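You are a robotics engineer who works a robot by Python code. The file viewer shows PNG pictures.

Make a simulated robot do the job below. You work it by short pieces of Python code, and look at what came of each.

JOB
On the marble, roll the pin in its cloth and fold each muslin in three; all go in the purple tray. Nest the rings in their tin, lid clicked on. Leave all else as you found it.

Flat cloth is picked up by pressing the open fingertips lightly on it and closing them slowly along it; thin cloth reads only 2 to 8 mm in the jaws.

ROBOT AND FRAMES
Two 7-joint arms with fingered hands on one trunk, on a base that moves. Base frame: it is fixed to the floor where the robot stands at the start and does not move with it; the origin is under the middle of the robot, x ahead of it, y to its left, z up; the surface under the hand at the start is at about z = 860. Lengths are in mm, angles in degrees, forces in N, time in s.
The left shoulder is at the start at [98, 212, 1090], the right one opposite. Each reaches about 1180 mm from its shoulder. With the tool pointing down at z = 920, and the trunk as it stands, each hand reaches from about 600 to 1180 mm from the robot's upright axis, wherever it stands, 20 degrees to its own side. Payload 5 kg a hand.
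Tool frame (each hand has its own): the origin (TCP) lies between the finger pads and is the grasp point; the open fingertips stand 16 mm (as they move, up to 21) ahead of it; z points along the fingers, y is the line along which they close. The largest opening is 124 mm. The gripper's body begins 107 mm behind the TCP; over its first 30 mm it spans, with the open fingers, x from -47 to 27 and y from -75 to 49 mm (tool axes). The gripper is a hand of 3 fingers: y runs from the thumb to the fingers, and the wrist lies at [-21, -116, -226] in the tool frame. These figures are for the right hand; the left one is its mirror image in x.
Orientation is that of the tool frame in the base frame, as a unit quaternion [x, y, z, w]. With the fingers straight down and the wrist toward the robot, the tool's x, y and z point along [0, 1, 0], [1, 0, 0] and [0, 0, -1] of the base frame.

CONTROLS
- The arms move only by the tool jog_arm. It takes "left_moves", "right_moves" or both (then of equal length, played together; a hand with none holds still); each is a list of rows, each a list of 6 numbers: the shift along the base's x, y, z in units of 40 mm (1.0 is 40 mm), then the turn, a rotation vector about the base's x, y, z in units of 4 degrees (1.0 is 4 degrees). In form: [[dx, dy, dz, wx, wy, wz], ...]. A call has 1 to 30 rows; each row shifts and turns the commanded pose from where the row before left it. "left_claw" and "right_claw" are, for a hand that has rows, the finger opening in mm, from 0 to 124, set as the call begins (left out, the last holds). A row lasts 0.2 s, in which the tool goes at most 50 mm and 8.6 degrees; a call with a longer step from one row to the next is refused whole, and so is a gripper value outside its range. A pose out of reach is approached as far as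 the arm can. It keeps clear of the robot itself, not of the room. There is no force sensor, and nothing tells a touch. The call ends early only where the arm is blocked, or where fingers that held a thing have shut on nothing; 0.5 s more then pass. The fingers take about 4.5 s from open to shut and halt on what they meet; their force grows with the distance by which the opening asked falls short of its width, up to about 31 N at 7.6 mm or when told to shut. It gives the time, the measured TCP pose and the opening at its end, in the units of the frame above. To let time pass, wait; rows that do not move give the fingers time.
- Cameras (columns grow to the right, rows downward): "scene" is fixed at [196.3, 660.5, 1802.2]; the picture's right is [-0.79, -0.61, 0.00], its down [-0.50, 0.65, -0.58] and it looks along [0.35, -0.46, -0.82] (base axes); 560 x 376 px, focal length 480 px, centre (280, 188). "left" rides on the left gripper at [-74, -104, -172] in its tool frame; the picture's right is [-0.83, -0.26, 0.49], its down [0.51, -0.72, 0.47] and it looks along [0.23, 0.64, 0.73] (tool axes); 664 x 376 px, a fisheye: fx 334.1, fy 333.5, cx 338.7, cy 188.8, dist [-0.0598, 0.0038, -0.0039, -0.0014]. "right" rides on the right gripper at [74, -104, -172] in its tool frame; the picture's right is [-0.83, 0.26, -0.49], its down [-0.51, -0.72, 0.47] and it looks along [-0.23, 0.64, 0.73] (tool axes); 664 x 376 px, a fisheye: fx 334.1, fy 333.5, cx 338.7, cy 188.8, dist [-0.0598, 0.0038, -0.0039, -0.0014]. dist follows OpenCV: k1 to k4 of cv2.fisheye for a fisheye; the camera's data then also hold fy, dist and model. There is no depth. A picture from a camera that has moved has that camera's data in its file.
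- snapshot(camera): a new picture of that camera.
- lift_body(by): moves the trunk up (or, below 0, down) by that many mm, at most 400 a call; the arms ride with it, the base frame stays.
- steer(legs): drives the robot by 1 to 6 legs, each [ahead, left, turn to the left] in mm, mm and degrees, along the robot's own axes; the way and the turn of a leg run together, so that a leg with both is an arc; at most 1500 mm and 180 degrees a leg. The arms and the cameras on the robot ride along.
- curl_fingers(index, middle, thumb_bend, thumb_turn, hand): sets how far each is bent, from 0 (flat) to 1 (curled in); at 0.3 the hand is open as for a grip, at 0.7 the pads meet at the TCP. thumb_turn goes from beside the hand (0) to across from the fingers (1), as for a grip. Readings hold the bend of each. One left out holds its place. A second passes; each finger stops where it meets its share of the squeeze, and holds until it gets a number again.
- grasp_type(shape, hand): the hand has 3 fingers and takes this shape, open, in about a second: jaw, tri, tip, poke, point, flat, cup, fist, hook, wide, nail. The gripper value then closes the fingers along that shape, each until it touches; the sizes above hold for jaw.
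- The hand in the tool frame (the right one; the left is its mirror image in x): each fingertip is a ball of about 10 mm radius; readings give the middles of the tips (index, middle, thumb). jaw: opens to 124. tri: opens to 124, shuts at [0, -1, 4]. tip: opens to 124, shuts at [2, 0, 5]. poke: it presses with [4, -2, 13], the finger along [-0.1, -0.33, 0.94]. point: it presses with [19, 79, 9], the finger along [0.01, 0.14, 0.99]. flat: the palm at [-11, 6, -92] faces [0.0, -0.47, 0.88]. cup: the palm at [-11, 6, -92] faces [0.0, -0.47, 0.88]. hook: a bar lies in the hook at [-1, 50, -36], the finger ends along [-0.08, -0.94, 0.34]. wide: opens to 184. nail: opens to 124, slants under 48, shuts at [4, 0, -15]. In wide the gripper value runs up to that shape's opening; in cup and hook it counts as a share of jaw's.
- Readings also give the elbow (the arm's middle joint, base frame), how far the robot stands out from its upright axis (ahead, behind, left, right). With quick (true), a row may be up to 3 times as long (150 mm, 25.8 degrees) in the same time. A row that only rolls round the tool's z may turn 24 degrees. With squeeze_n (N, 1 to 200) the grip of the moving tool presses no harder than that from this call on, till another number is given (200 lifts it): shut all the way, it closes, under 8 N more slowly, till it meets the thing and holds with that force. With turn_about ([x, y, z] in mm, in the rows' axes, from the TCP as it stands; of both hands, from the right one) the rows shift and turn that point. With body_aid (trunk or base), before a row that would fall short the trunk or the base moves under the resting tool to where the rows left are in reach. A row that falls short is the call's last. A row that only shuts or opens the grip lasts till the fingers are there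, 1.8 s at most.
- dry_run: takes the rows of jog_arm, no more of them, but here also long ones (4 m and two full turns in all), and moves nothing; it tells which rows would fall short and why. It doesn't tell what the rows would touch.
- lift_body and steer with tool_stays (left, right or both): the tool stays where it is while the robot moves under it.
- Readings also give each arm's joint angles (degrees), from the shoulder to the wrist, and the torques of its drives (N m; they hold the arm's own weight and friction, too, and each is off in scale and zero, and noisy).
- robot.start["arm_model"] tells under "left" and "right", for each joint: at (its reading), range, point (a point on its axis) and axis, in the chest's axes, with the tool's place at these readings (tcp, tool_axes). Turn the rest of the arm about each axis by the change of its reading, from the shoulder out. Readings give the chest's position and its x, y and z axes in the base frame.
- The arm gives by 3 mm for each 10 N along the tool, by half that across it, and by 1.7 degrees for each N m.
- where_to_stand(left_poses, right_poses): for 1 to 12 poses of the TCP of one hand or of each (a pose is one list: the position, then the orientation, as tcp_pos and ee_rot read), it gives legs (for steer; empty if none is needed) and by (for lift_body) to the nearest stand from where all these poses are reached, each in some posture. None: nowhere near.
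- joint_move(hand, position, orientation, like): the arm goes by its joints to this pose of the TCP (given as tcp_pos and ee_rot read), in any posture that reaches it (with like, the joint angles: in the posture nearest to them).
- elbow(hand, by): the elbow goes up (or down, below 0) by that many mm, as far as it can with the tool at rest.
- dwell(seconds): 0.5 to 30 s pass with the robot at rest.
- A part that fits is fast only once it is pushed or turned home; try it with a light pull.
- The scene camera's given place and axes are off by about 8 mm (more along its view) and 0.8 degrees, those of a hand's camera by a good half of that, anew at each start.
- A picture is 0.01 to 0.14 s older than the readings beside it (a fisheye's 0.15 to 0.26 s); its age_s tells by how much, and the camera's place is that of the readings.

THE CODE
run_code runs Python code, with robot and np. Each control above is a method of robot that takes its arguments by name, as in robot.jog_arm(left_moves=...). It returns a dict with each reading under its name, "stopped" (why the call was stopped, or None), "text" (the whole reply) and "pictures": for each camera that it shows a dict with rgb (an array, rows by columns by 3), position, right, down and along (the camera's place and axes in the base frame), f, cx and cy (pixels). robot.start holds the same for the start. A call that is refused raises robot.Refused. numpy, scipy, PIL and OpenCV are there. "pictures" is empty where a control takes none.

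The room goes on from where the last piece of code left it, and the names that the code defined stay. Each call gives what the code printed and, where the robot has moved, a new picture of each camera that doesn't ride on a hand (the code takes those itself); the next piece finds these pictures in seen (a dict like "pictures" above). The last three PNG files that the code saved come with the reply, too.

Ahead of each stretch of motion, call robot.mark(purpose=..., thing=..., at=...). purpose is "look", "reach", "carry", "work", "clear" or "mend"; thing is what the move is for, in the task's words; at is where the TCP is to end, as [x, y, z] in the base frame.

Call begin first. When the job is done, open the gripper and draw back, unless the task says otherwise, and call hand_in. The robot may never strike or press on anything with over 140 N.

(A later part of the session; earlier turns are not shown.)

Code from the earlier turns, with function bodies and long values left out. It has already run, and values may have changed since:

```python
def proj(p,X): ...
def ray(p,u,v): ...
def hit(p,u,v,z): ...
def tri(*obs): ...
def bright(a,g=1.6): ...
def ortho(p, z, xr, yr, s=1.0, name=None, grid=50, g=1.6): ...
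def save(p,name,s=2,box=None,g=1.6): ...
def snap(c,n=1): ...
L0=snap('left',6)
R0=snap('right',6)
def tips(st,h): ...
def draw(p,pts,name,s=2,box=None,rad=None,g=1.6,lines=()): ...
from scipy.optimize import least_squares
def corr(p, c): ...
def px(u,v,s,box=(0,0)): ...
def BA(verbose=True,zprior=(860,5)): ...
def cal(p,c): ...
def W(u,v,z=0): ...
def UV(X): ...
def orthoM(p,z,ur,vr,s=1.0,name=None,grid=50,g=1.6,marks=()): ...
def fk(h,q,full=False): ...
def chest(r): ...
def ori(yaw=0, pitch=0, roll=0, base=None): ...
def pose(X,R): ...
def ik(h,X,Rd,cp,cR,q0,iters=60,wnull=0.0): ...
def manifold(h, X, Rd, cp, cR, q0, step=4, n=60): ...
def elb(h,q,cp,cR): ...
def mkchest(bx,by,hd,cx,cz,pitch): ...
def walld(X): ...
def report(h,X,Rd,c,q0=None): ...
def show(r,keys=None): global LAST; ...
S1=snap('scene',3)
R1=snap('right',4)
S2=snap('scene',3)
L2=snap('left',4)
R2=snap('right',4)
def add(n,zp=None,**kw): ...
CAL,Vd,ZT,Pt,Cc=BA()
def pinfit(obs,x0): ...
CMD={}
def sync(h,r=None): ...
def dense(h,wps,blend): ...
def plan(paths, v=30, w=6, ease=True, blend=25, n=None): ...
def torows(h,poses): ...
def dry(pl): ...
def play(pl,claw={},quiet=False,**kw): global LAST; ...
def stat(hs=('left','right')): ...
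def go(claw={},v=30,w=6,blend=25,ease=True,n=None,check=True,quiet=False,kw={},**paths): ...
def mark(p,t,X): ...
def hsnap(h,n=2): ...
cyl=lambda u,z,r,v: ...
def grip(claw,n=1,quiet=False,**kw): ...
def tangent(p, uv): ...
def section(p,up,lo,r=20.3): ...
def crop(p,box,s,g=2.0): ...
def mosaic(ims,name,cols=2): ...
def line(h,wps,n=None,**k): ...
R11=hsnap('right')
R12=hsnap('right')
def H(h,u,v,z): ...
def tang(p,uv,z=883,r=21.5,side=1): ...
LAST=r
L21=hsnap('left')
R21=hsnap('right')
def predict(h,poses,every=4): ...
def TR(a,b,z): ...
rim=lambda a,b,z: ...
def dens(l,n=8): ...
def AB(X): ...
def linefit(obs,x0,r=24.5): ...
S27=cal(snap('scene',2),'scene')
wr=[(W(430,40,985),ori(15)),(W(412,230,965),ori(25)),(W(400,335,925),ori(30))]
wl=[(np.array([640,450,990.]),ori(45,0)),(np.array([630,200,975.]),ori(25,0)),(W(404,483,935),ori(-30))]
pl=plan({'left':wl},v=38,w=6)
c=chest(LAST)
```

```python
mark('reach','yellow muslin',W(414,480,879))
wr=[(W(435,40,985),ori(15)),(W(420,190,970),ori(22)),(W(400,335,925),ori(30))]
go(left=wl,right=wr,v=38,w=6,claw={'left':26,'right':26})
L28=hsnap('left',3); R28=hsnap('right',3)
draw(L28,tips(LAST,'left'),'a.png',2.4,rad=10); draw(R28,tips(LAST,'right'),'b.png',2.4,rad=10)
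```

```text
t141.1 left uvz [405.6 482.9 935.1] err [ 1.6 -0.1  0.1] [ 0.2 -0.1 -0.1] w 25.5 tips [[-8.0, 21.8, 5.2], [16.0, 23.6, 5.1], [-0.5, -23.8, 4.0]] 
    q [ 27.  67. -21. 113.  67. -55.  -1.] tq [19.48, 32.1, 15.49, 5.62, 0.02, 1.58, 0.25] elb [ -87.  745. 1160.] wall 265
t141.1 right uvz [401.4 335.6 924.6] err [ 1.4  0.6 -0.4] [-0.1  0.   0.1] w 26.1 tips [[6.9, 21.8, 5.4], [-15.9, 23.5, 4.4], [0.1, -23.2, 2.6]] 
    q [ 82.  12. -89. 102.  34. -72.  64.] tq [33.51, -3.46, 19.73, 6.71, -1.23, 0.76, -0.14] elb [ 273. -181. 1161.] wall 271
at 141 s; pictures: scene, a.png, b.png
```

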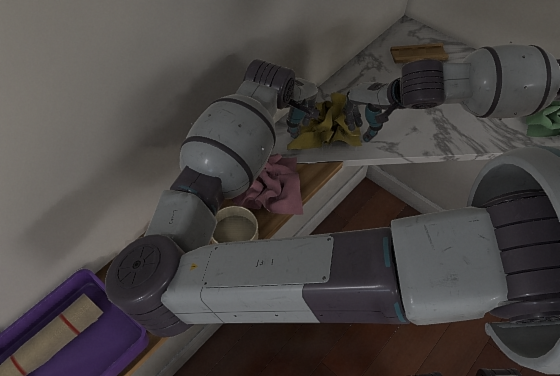

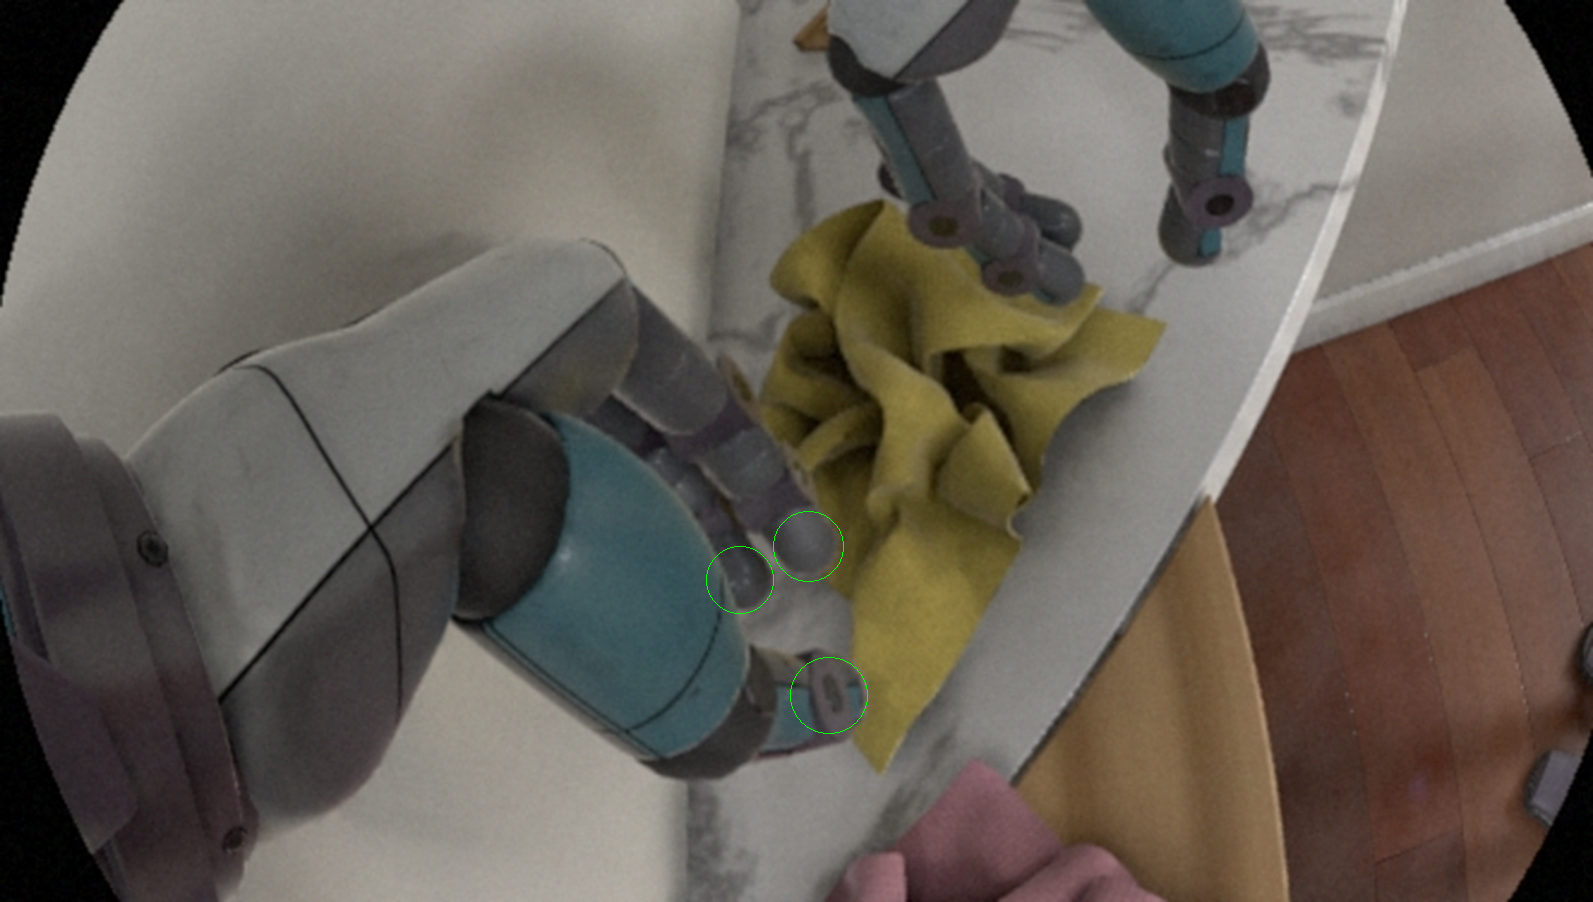

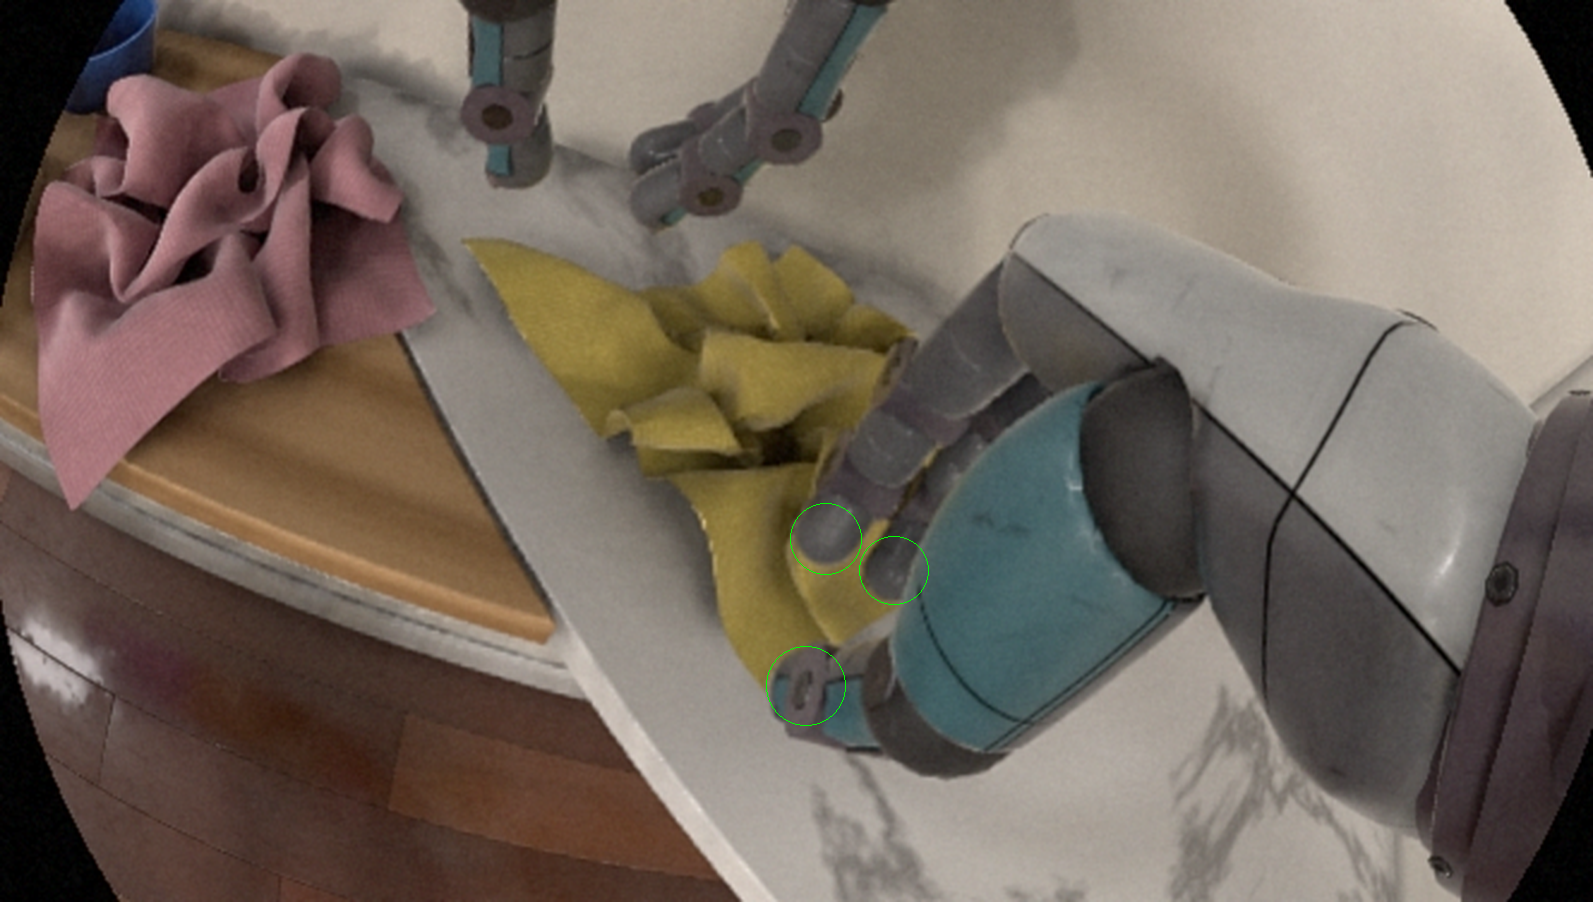

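```python
def shift(p,d): q=dict(p); q['position']=p['position']+W(*d); return q
def reloff(Lp,Rp,pairs,lt=(),rt=(),r=None):
    # offset d (u,v,z) to add to left-told positions to get right-told positions
    r=r or LAST; tl=tips(r,'left'); tr=tips(r,'right')
    def res(d):
        out=[]; Ls=shift(Lp,d)
        for a,b in pairs:
            o1,o2=Ls['position'],Rp['position']; d1,d2=ray(Ls,*px(*a,2.4)),ray(Rp,*px(*b,2.4)); n=np.cross(d1,d2); n/=np.linalg.norm(n); out.append((o1-o2)@n)
        for i,uv in lt: out+=list((proj(Rp,tl[i]+W(*d))-px(*uv,2.4))*0.6)
        for i,uv in rt: out+=list((proj(Ls,tr[i])-px(*uv,2.4))*0.6)
        return np.r_[out,np.array(d)/8]
    s=least_squares(res,[0,0,0.]); print('off',s.x.round(1),s.fun.round(1)); return s.x
prs=[((882,773),(464,241)),((975,759),(435,312)),((1101,286),(836,644)),((1023,541),(604,437)),((1211,497),(557,622))]
d=reloff(L28,R28,prs,lt=[(0,(655,201)),(1,(653,155)),(2,(521,158))],rt=[(0,(1058,275)),(1,(1056,225)),(2,(1189,236))])
Ls=shift(L28,d)
for a,b in prs: print(UV(tri((Ls,*px(*a,2.4)),(R28,*px(*b,2.4)))[0]))
print('yelN',UV(hit(Ls,*px(1166,323,2.4),864)))
orthoM(Ls,864,(350,600),(280,560),4,'a.png',grid=25); orthoM(R28,864,(350,600),(280,560),4,'b.png',grid=25)
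save(L28,'c.png',8,(360,90,510,240),g=2)
```

```text
off [8.3 3.1 1. ] [ 1.   1.   0.  -0.2 -2.2 -0.2  0.3  0.8 -0.  -0.7  0.1  0.8  0.4 -0.4
  0.1  0.3 -0.2  1.   0.4  0.1]
[393.2 514.3 876.3]
[373.2 493.5 868.1]
[429.5 322.8 874.6]
[405.1 424.5 867.3]
[356.7 378.9 860.2]
yelN [402.3 323.1 864. ]
at 141 s; pictures: a.png, b.png, c.png
```

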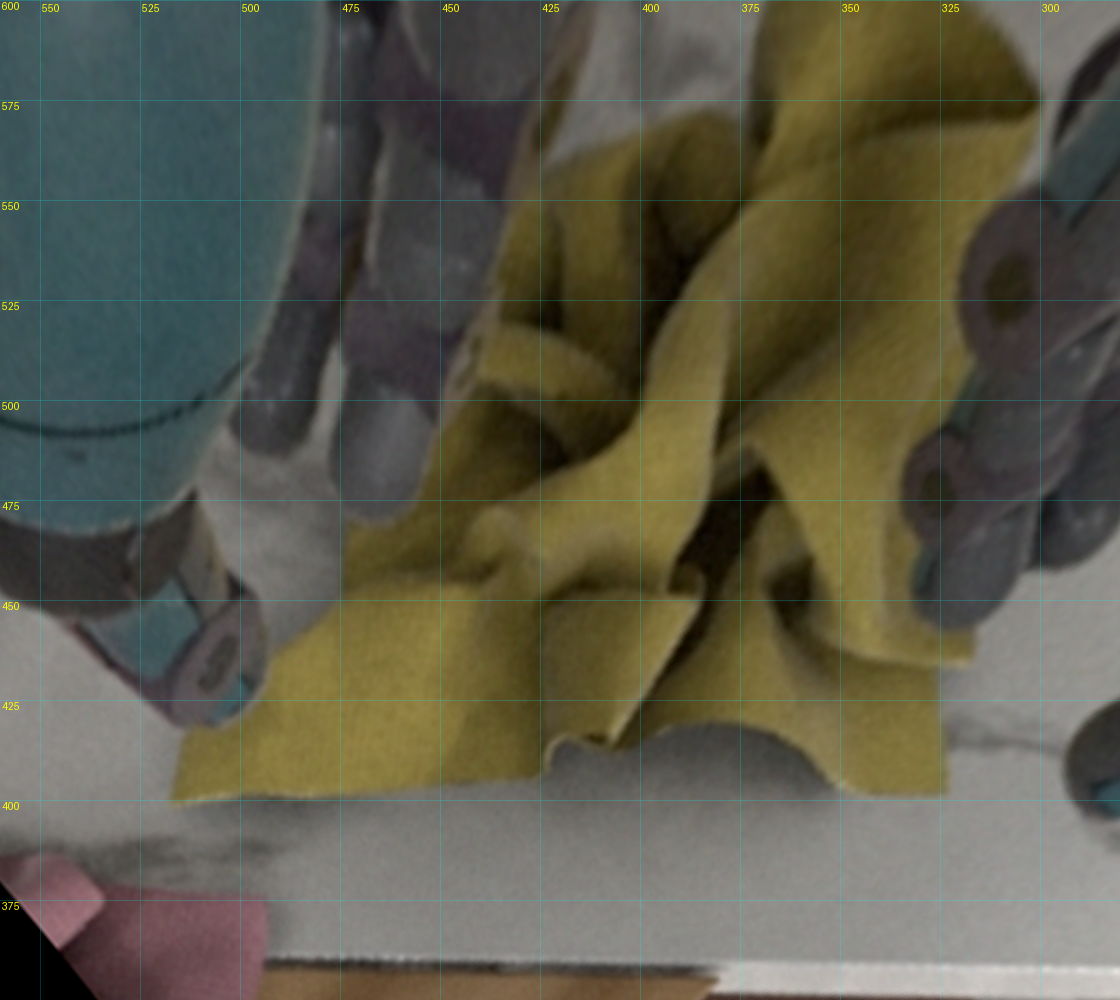

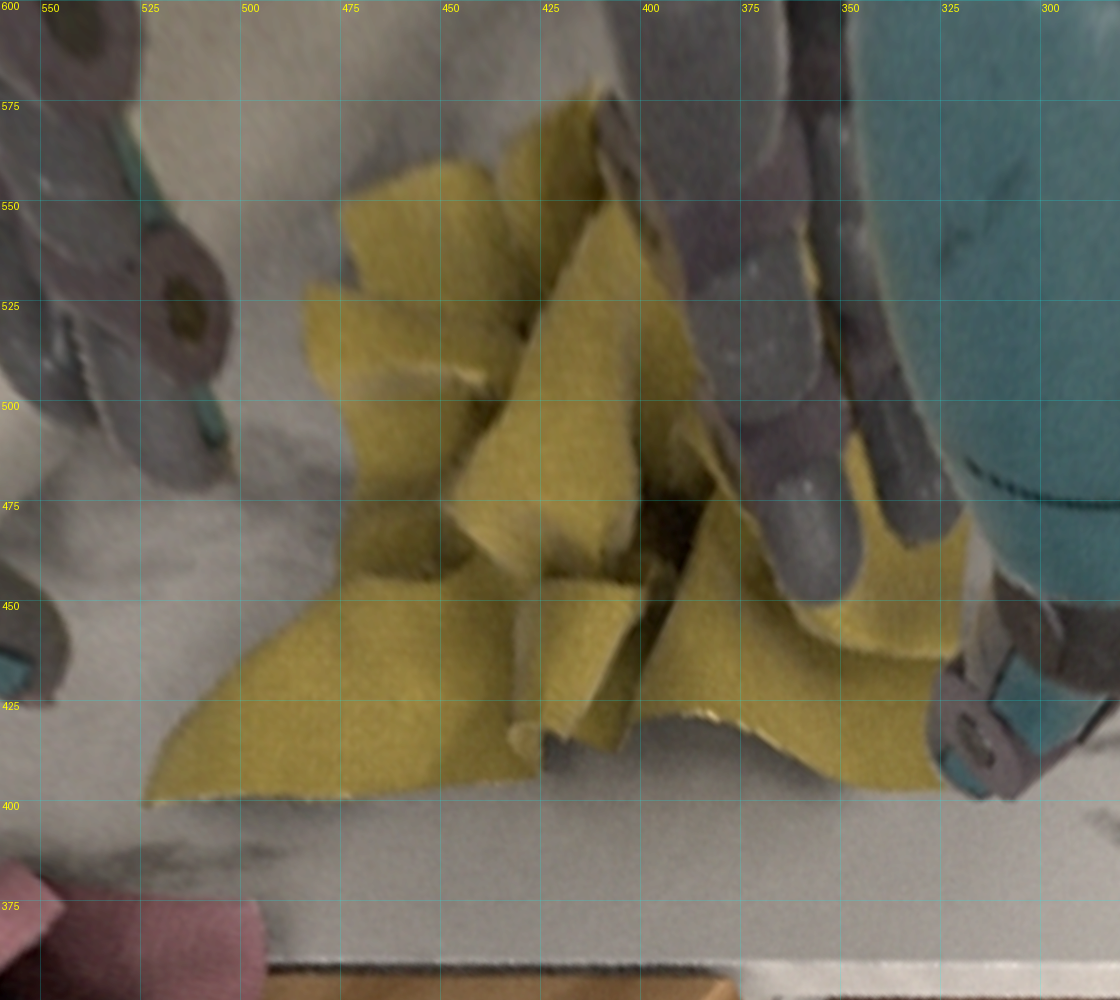

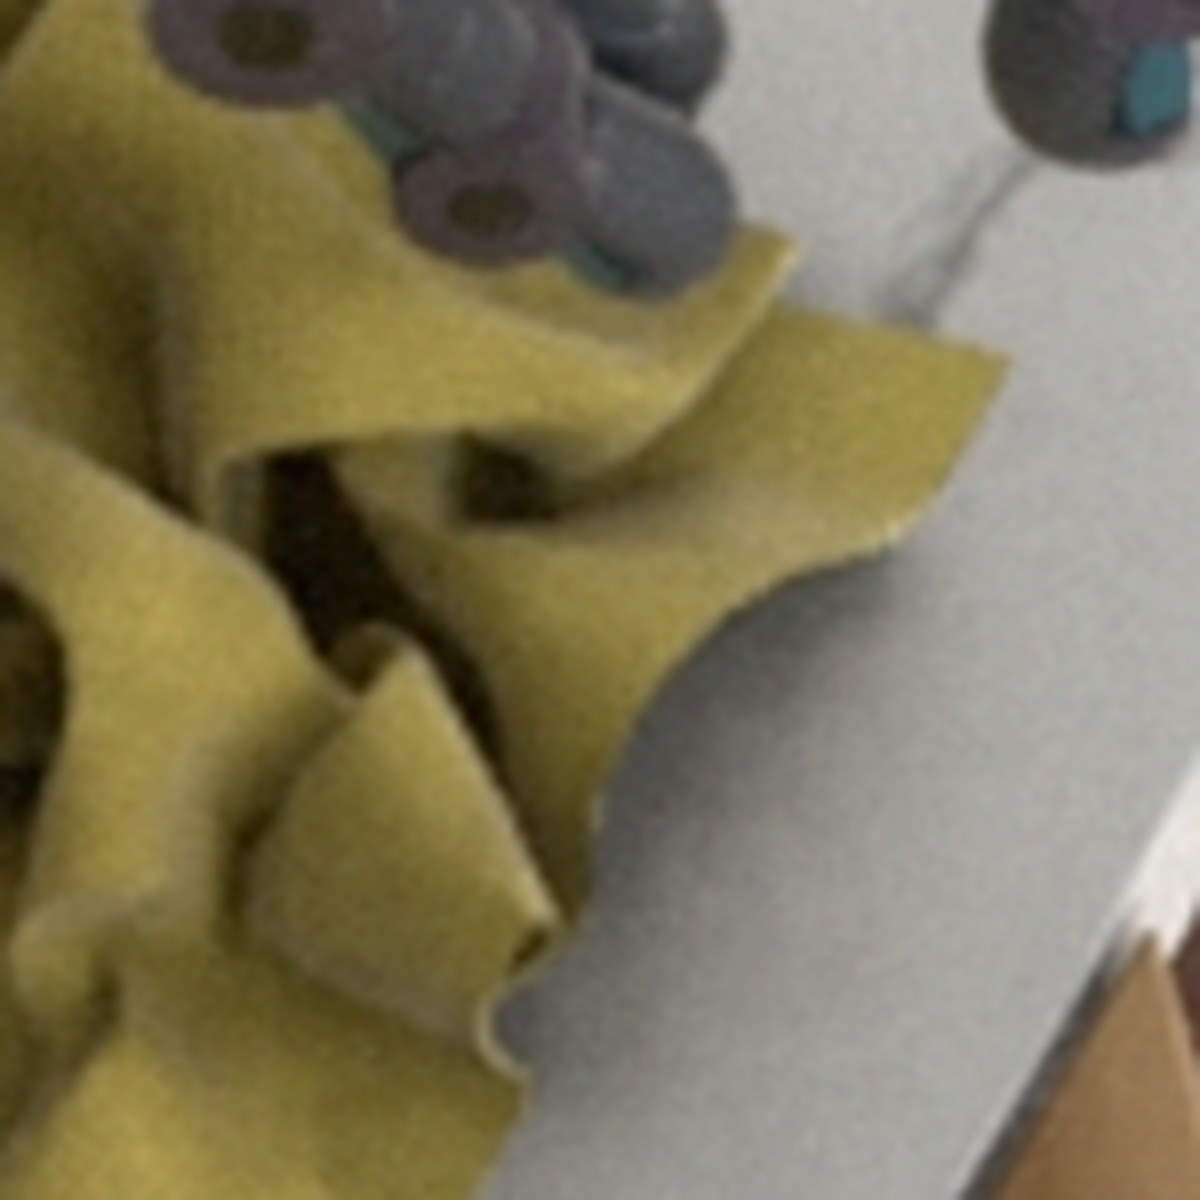

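```python
go(left=[(W(403,477,900),ori(-38)),(W(404,477,886),ori(-38)),(W(404.5,477,882),ori(-38)),(W(404.5,477,877.5),ori(-38))],
   right=[(W(399,342,900),ori(50)),(W(401,344,883),ori(50)),(W(417,347,882),ori(50)),(W(417,347,876.5),ori(50))],v=[14,10,6,4],blend=5,ease=False)
L29=hsnap('left',2); R29=hsnap('right',2)
mosaic([crop(L29,(260,110,520,340),3.3),crop(R29,(160,90,420,320),3.3)],'a.png',2)
```

```text
t143.5 left uvz [404.9 476.3 878.5] err [ 0.4 -0.7  1. ] [-0.1 -0.3  0.1] w 25.5 tips [[-8.0, 21.8, 5.2], [16.0, 23.6, 5.1], [-0.5, -23.8, 4.0]] 
    q [ 26.  64. -24. 107.  71. -52. -15.] tq [20.14, 31.52, 14.06, 7.06, 0.18, 1.27, 0.33] elb [ -83.  731. 1133.] wall 272
t143.5 right uvz [418.8 347.9 878.6] err [1.8 0.9 2.1] [ 0.1  0.  -0.2] w 26.4 tips [[6.9, 21.8, 5.4], [-15.9, 23.5, 4.4], [0.1, -23.2, 2.6]] 
    q [ 82.  12. -92.  94.  44. -54.  42.] tq [32.47, -2.35, 17.0, 5.76, -0.52, 0.7, -0.1] elb [ 272. -184. 1161.] wall 269
at 144 s; pictures: scene, a.png
```

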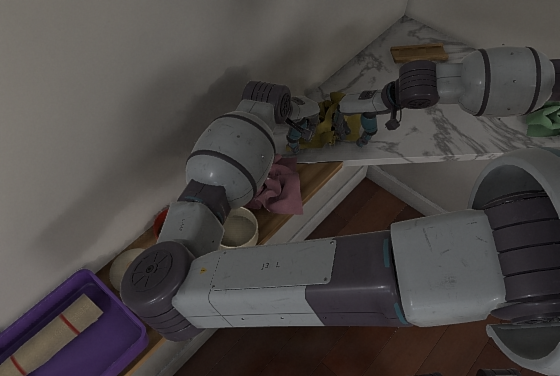

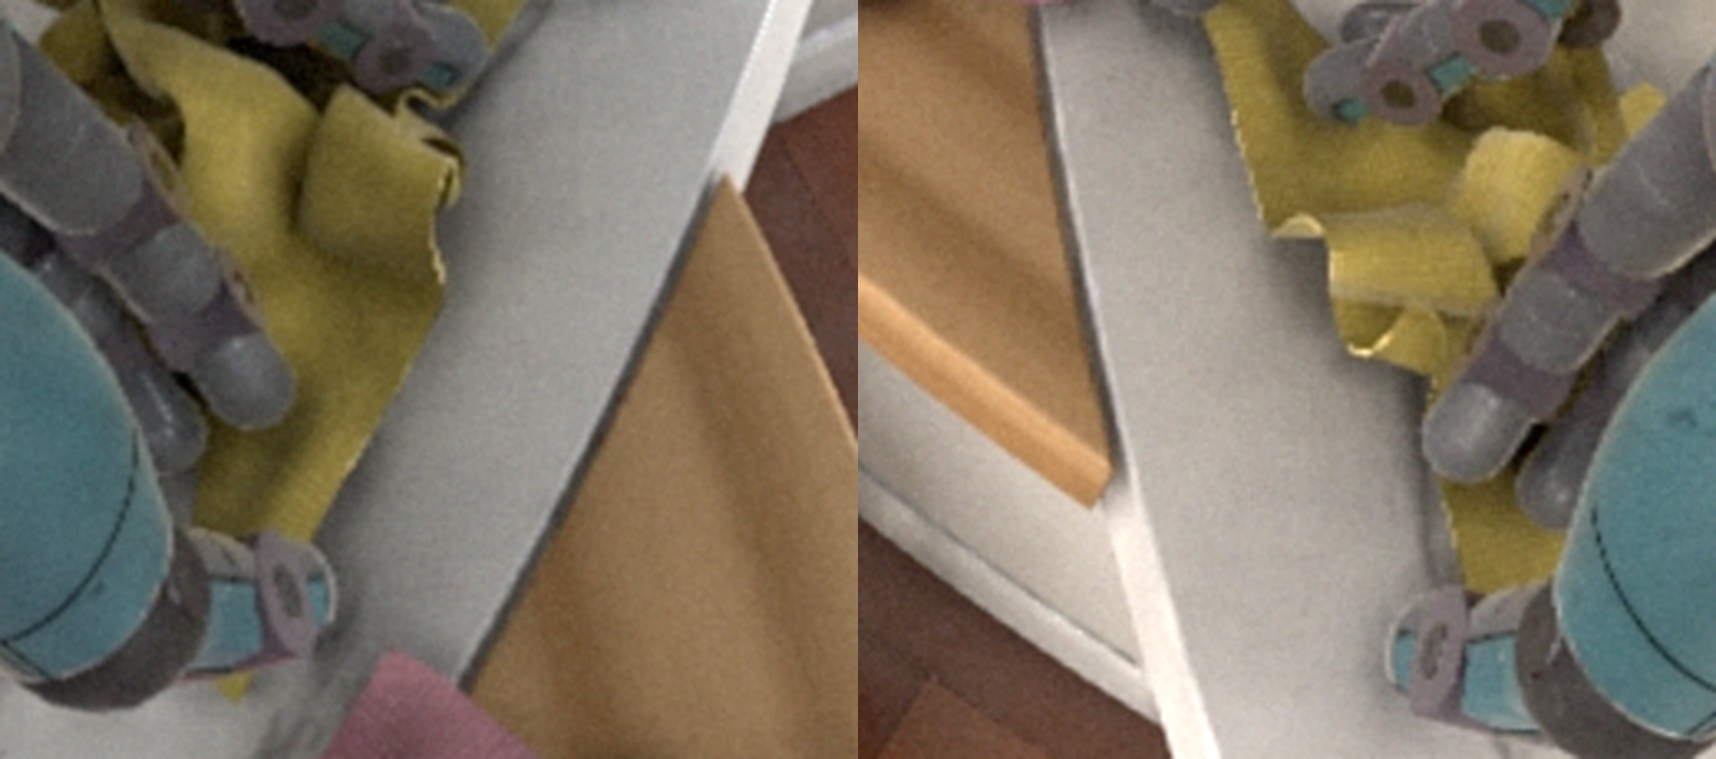

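```python
def tm(h,d=(0,0,0)): return [UV(x+W(*d)) for x in tips(LAST,h)]
print(tm('left',d),tm('right'))
a=orthoM(shift(L29,d),863,(370,490),(300,530),4,grid=25,marks=tm('left',d)+tm('right'),g=2); b=orthoM(R29,863,(370,490),(300,530),4,grid=25,marks=tm('left',d)+tm('right'),g=2)
mosaic([a,b],'a.png',1); save(L29,'b.png',8,(340,40,500,190),g=2)
```

```text
[array([425.5, 459.7, 874.4]), array([441.7, 477.6, 874.6]), array([394.1, 493.6, 875.4])] [array([427.6, 369. , 873.2]), array([446.1, 355.6, 874.2]), array([403.7, 330.3, 876. ])]
at 144 s; pictures: a.png, b.png
```

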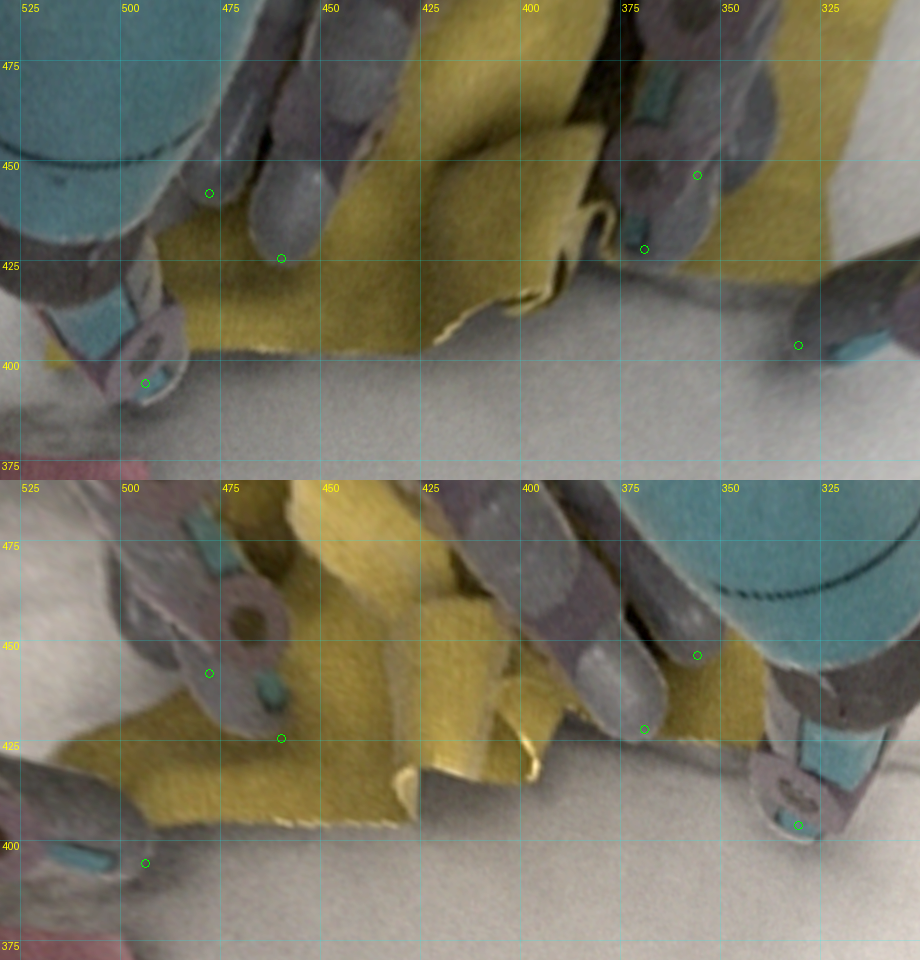

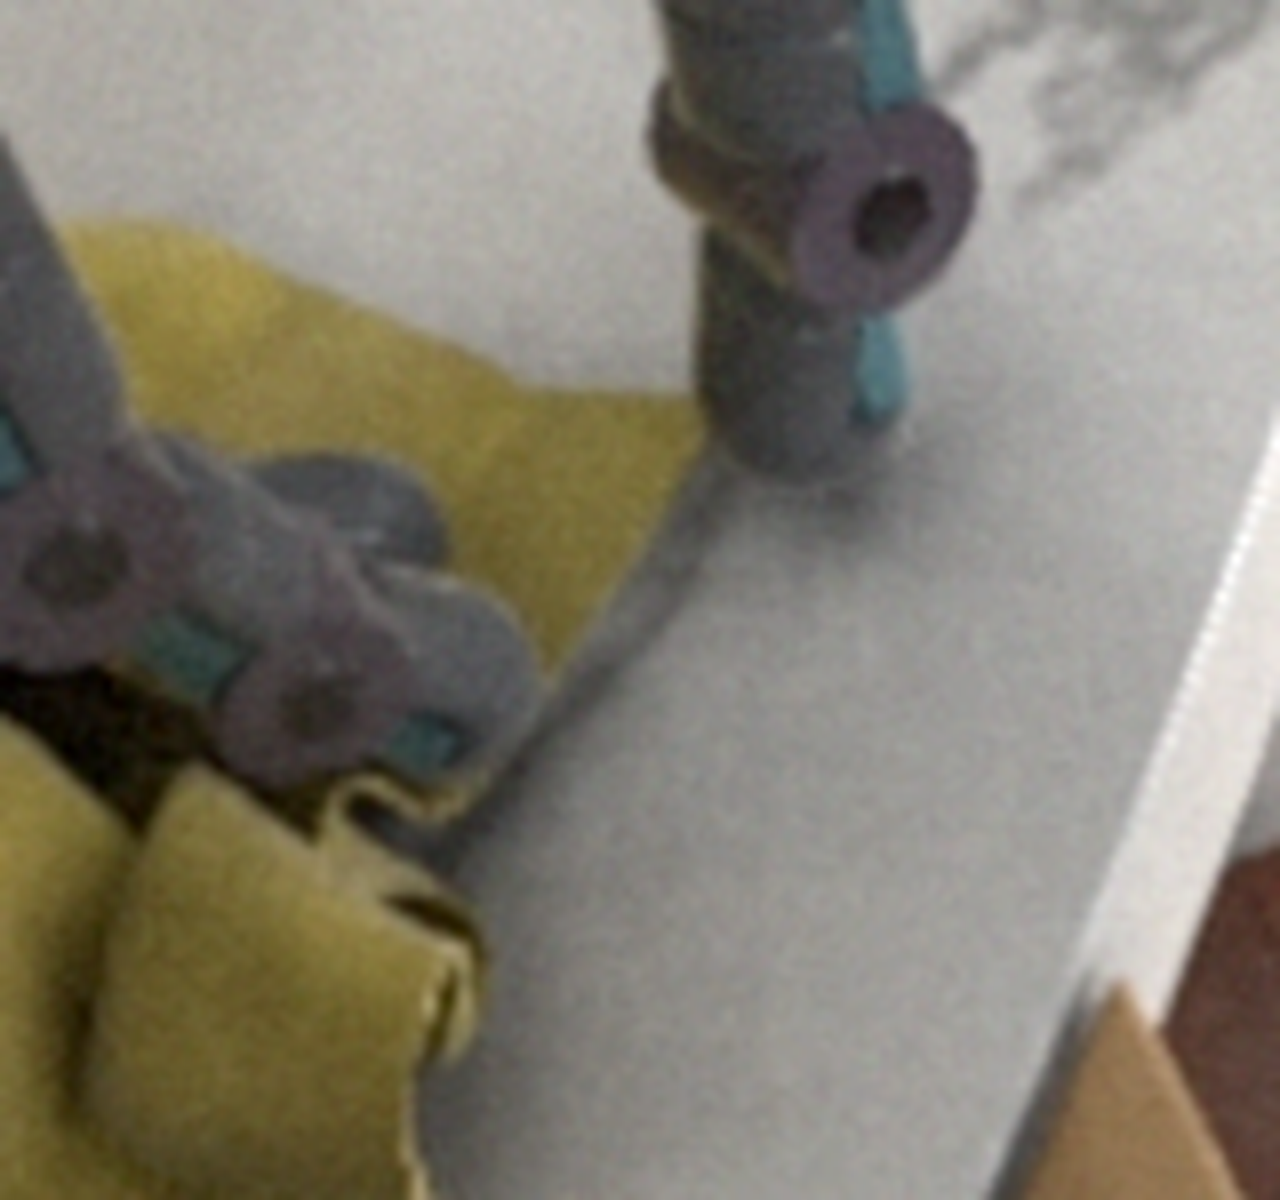

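```python
go(left=[(W(404.5,477,895),ori(-38)),(W(412,478,895),ori(-42)),(W(412,478,877),ori(-42))],
   right=[(W(417.5,347,886),ori(50)),(W(433,349,886),ori(85)),(W(433,349,876.5),ori(85))],v=[10,10,6],w=7,blend=4,ease=False)
L30=hsnap('left',2); R30=hsnap('right',2)
a=orthoM(shift(L30,d),863,(370,490),(300,530),4,grid=25,marks=tm('left',d)+tm('right'),g=2); b=orthoM(R30,863,(370,490),(300,530),4,grid=25,marks=tm('left',d)+tm('right'),g=2)
mosaic([a,b],'a.png',1); mosaic([crop(L30,(260,40,520,340),3.2),crop(R30,(160,40,420,340),3.2)],'b.png',2)
```

```text
t146.1 left uvz [412.9 476.9 878.4] err [ 0.9 -1.1  1.4] [ 0.  -0.5 -0.1] w 26.4 tips [[-8.6, 22.9, 5.4], [16.0, 23.6, 5.1], [-0.5, -23.8, 4.0]] 
    q [ 29.  63. -25. 105.  75. -54. -22.] tq [20.21, 31.27, 13.7, 6.24, 0.33, 1.11, 0.29] elb [ -74.  727. 1128.] wall 269
t146.1 right uvz [434.2 350.2 878.8] err [1.2 1.2 2.3] [ 0.1  0.  -0.2] w 27.3 tips [[7.4, 22.9, 4.7], [-14.7, 22.4, 4.7], [0.1, -23.2, 2.6]] 
    q [ 86.  11. -95.  82.  84. -44. -17.] tq [34.94, -1.89, 16.01, 4.61, 0.02, 0.4, -0.02] elb [ 286. -170. 1195.] wall 269
at 146 s; pictures: scene, a.png, b.png
```

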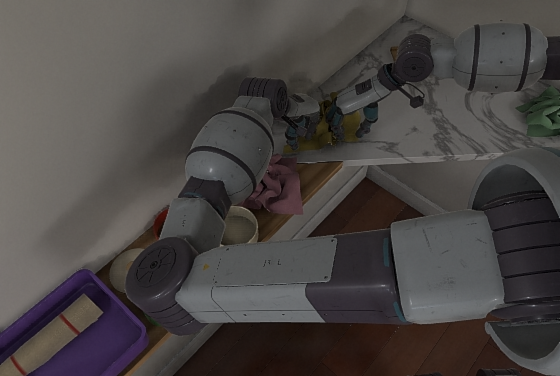

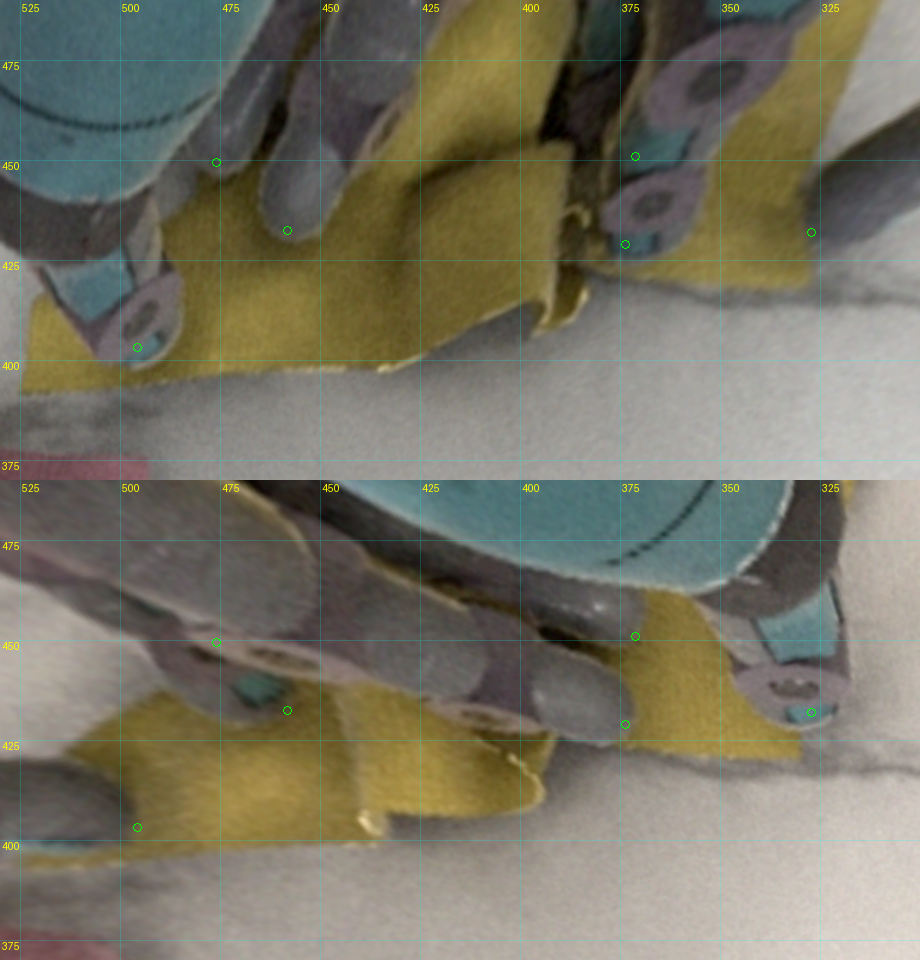

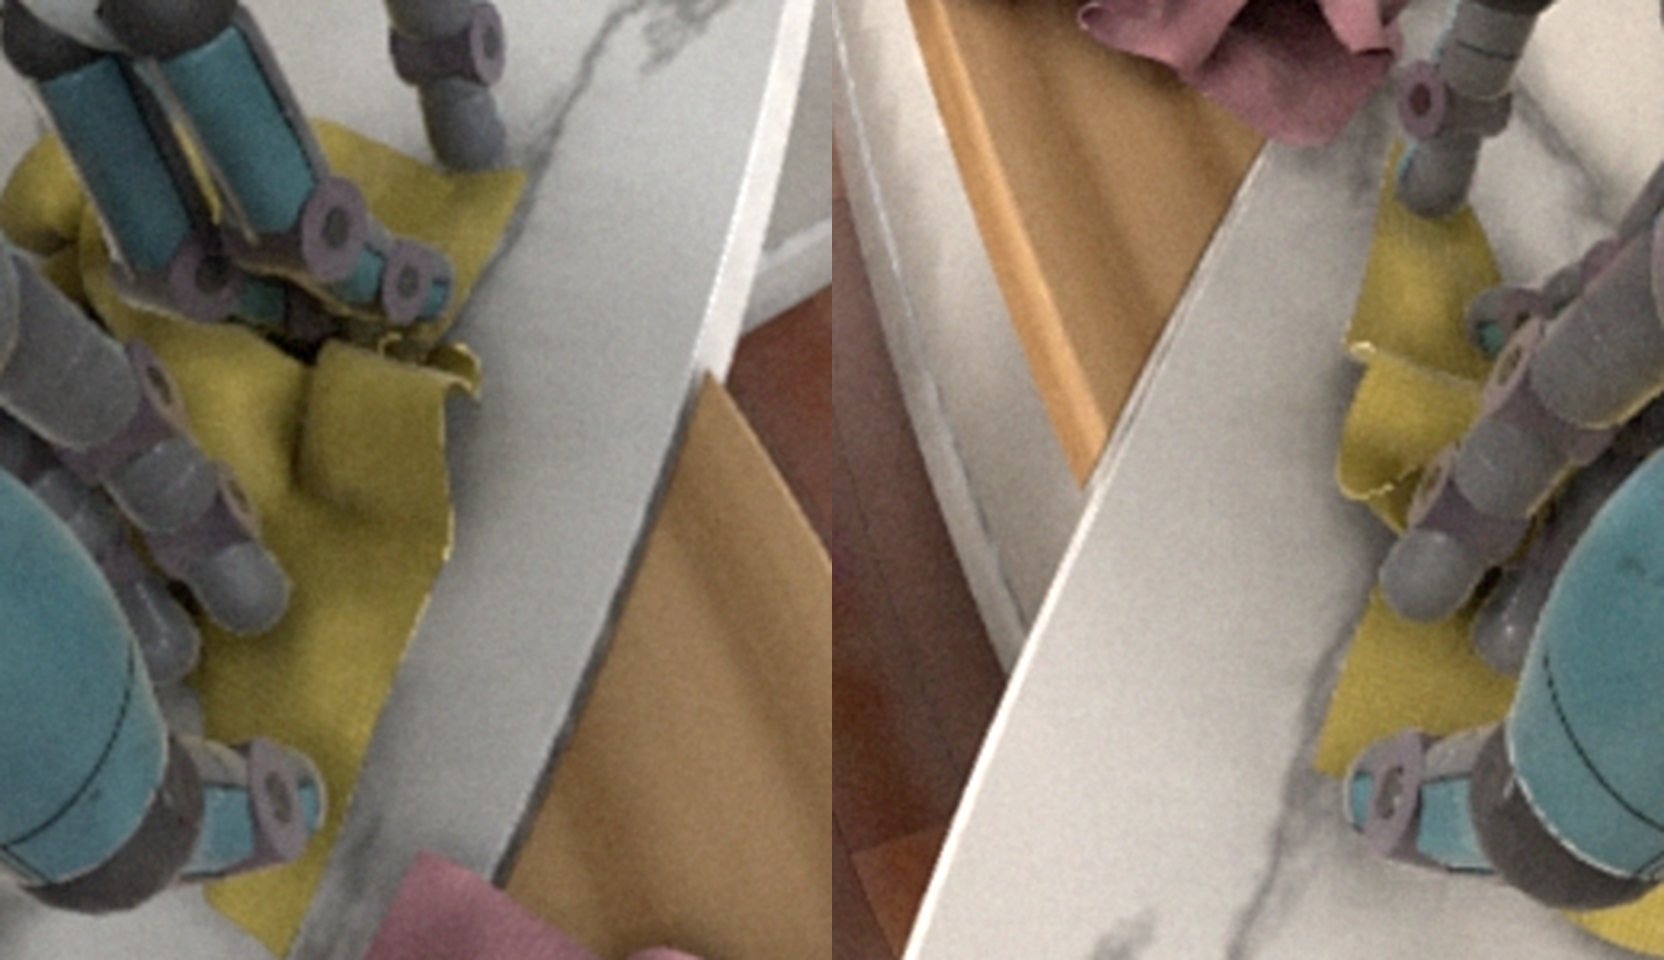

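```python
mark('work','yellow muslin',W(420,98,1170))
grip({'left':0,'right':0},n=6,squeeze_n=25)
L31=hsnap('left',2); R31=hsnap('right',2)
mosaic([crop(L31,(260,40,520,340),3.2),crop(R31,(160,40,420,340),3.2)],'b.png',2)
```

```text
t149.3 left uvz [412.6 477.1 879.3] err [ 0.6 -0.9  2.3] [ 0.1 -0.6 -0.1] w 0.0 tips [[-6.5, 4.8, 5.4], [15.1, 1.6, 4.9], [0.7, -6.9, 3.3]] 
    q [ 29.  63. -25. 105.  75. -54. -22.] tq [19.72, 31.09, 13.34, 6.4, 0.07, 0.94, 0.14] elb [ -74.  727. 1129.] wall 269
t149.3 right uvz [433.6 349.9 879. ] err [0.6 0.9 2.5] [-0.   0.1 -0.2] w 0.0 tips [[8.8, 3.8, 5.1], [-15.1, -0.6, 3.8], [-0.7, -6.5, 4.2]] 
    q [ 86.  11. -95.  82.  84. -44. -17.] tq [35.54, -1.86, 16.95, 4.12, -0.1, 1.02, -0.17] elb [ 287. -170. 1195.] wall 269
at 149 s; pictures: scene, b.png
```

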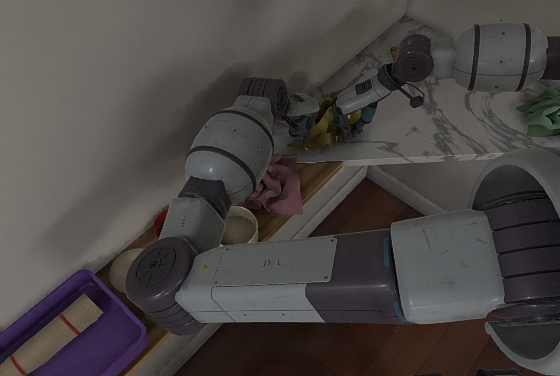

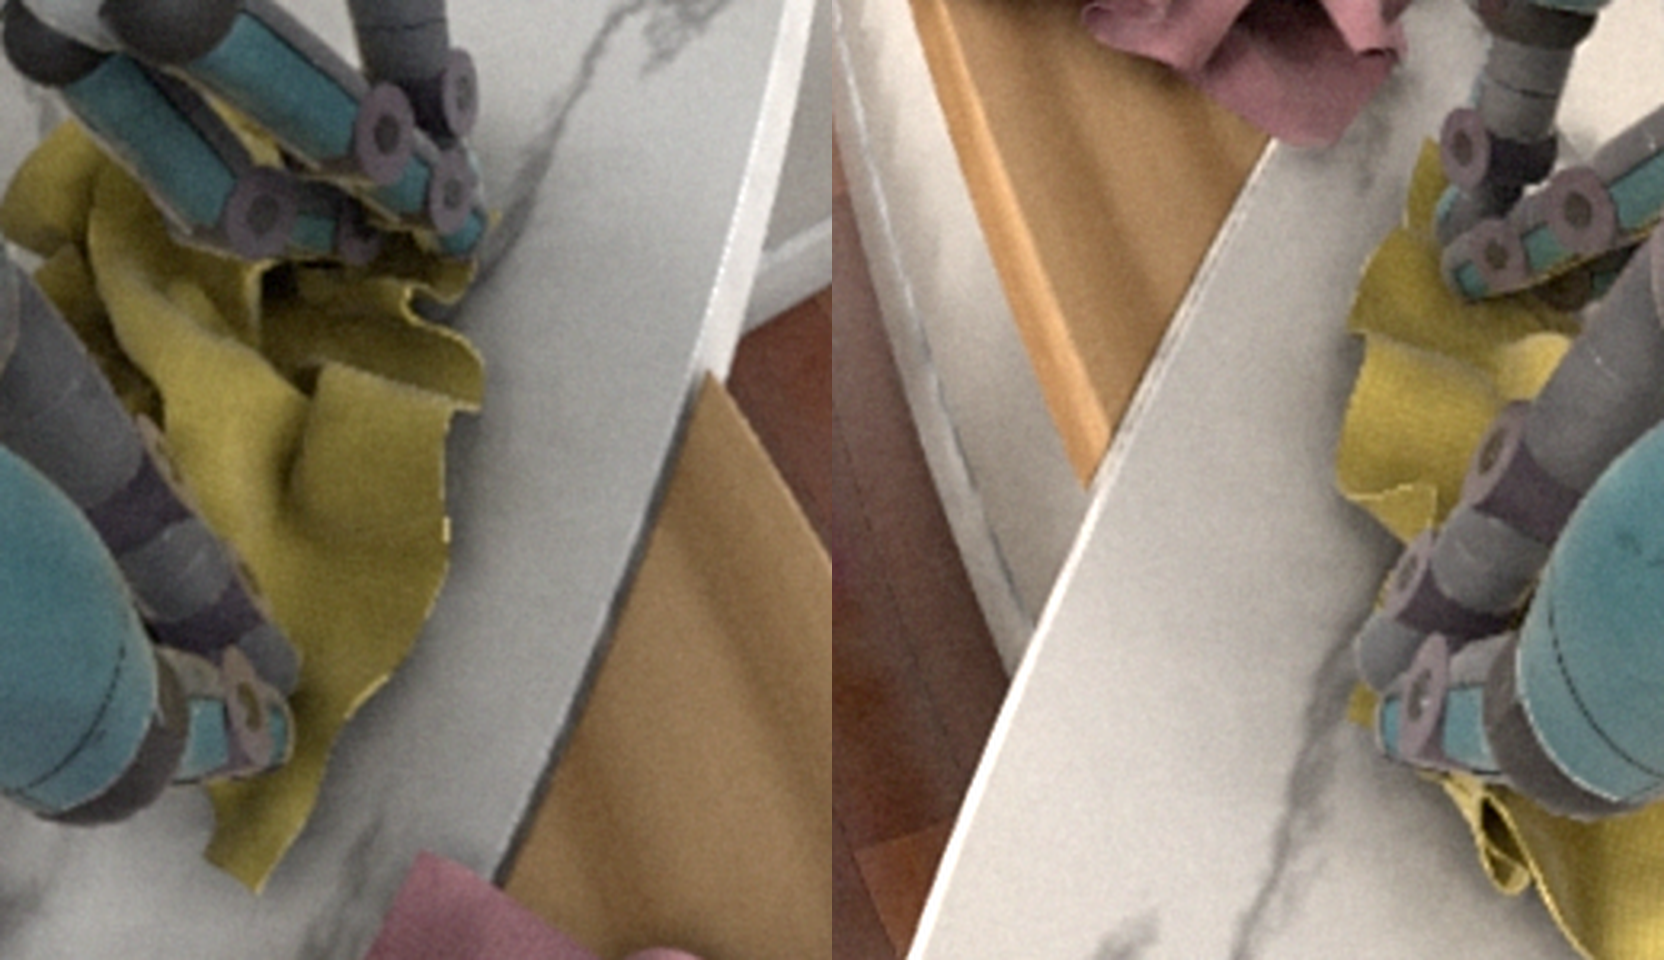

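```python
go(left=[(W(411,470,910),ori(-42)),(W(410,400,990),ori(-45))],right=[(W(430,335,910),ori(83)),(W(420,235,990),ori(75))],v=[14,22])
L32=hsnap('left',2); R32=hsnap('right',2)
save(L32,'a.png',2.4); save(R32,'b.png',2.4)
```

```text
t151.9 left uvz [411.  399.5 990.6] err [ 1.  -0.5  0.6] [-0.1 -0.2  0. ] w 0.0 tips [[-7.8, 6.9, 4.9], [16.2, 5.5, 4.1], [0.0, -8.1, 3.3]] 
    q [ 39.  61. -26. 115.  73. -66. -11.] tq [24.19, 25.44, 14.65, 5.44, 0.26, 1.57, 0.21] elb [ -32.  720. 1137.] wall 244
t151.9 right uvz [421.4 235.3 989.5] err [ 1.4  0.3 -0.5] [ 0.3 -0.   0. ] w 0.0 tips [[8.7, 6.4, 4.6], [-15.0, 5.1, 5.0], [-0.6, -8.5, 3.2]] 
    q [ 94.  27. -93. 102.  79. -47.   1.] tq [37.19, 0.58, 20.54, 3.54, -0.04, 1.23, -0.09] elb [ 270. -300. 1263.] wall 189
at 152 s; pictures: scene, a.png, b.png
```

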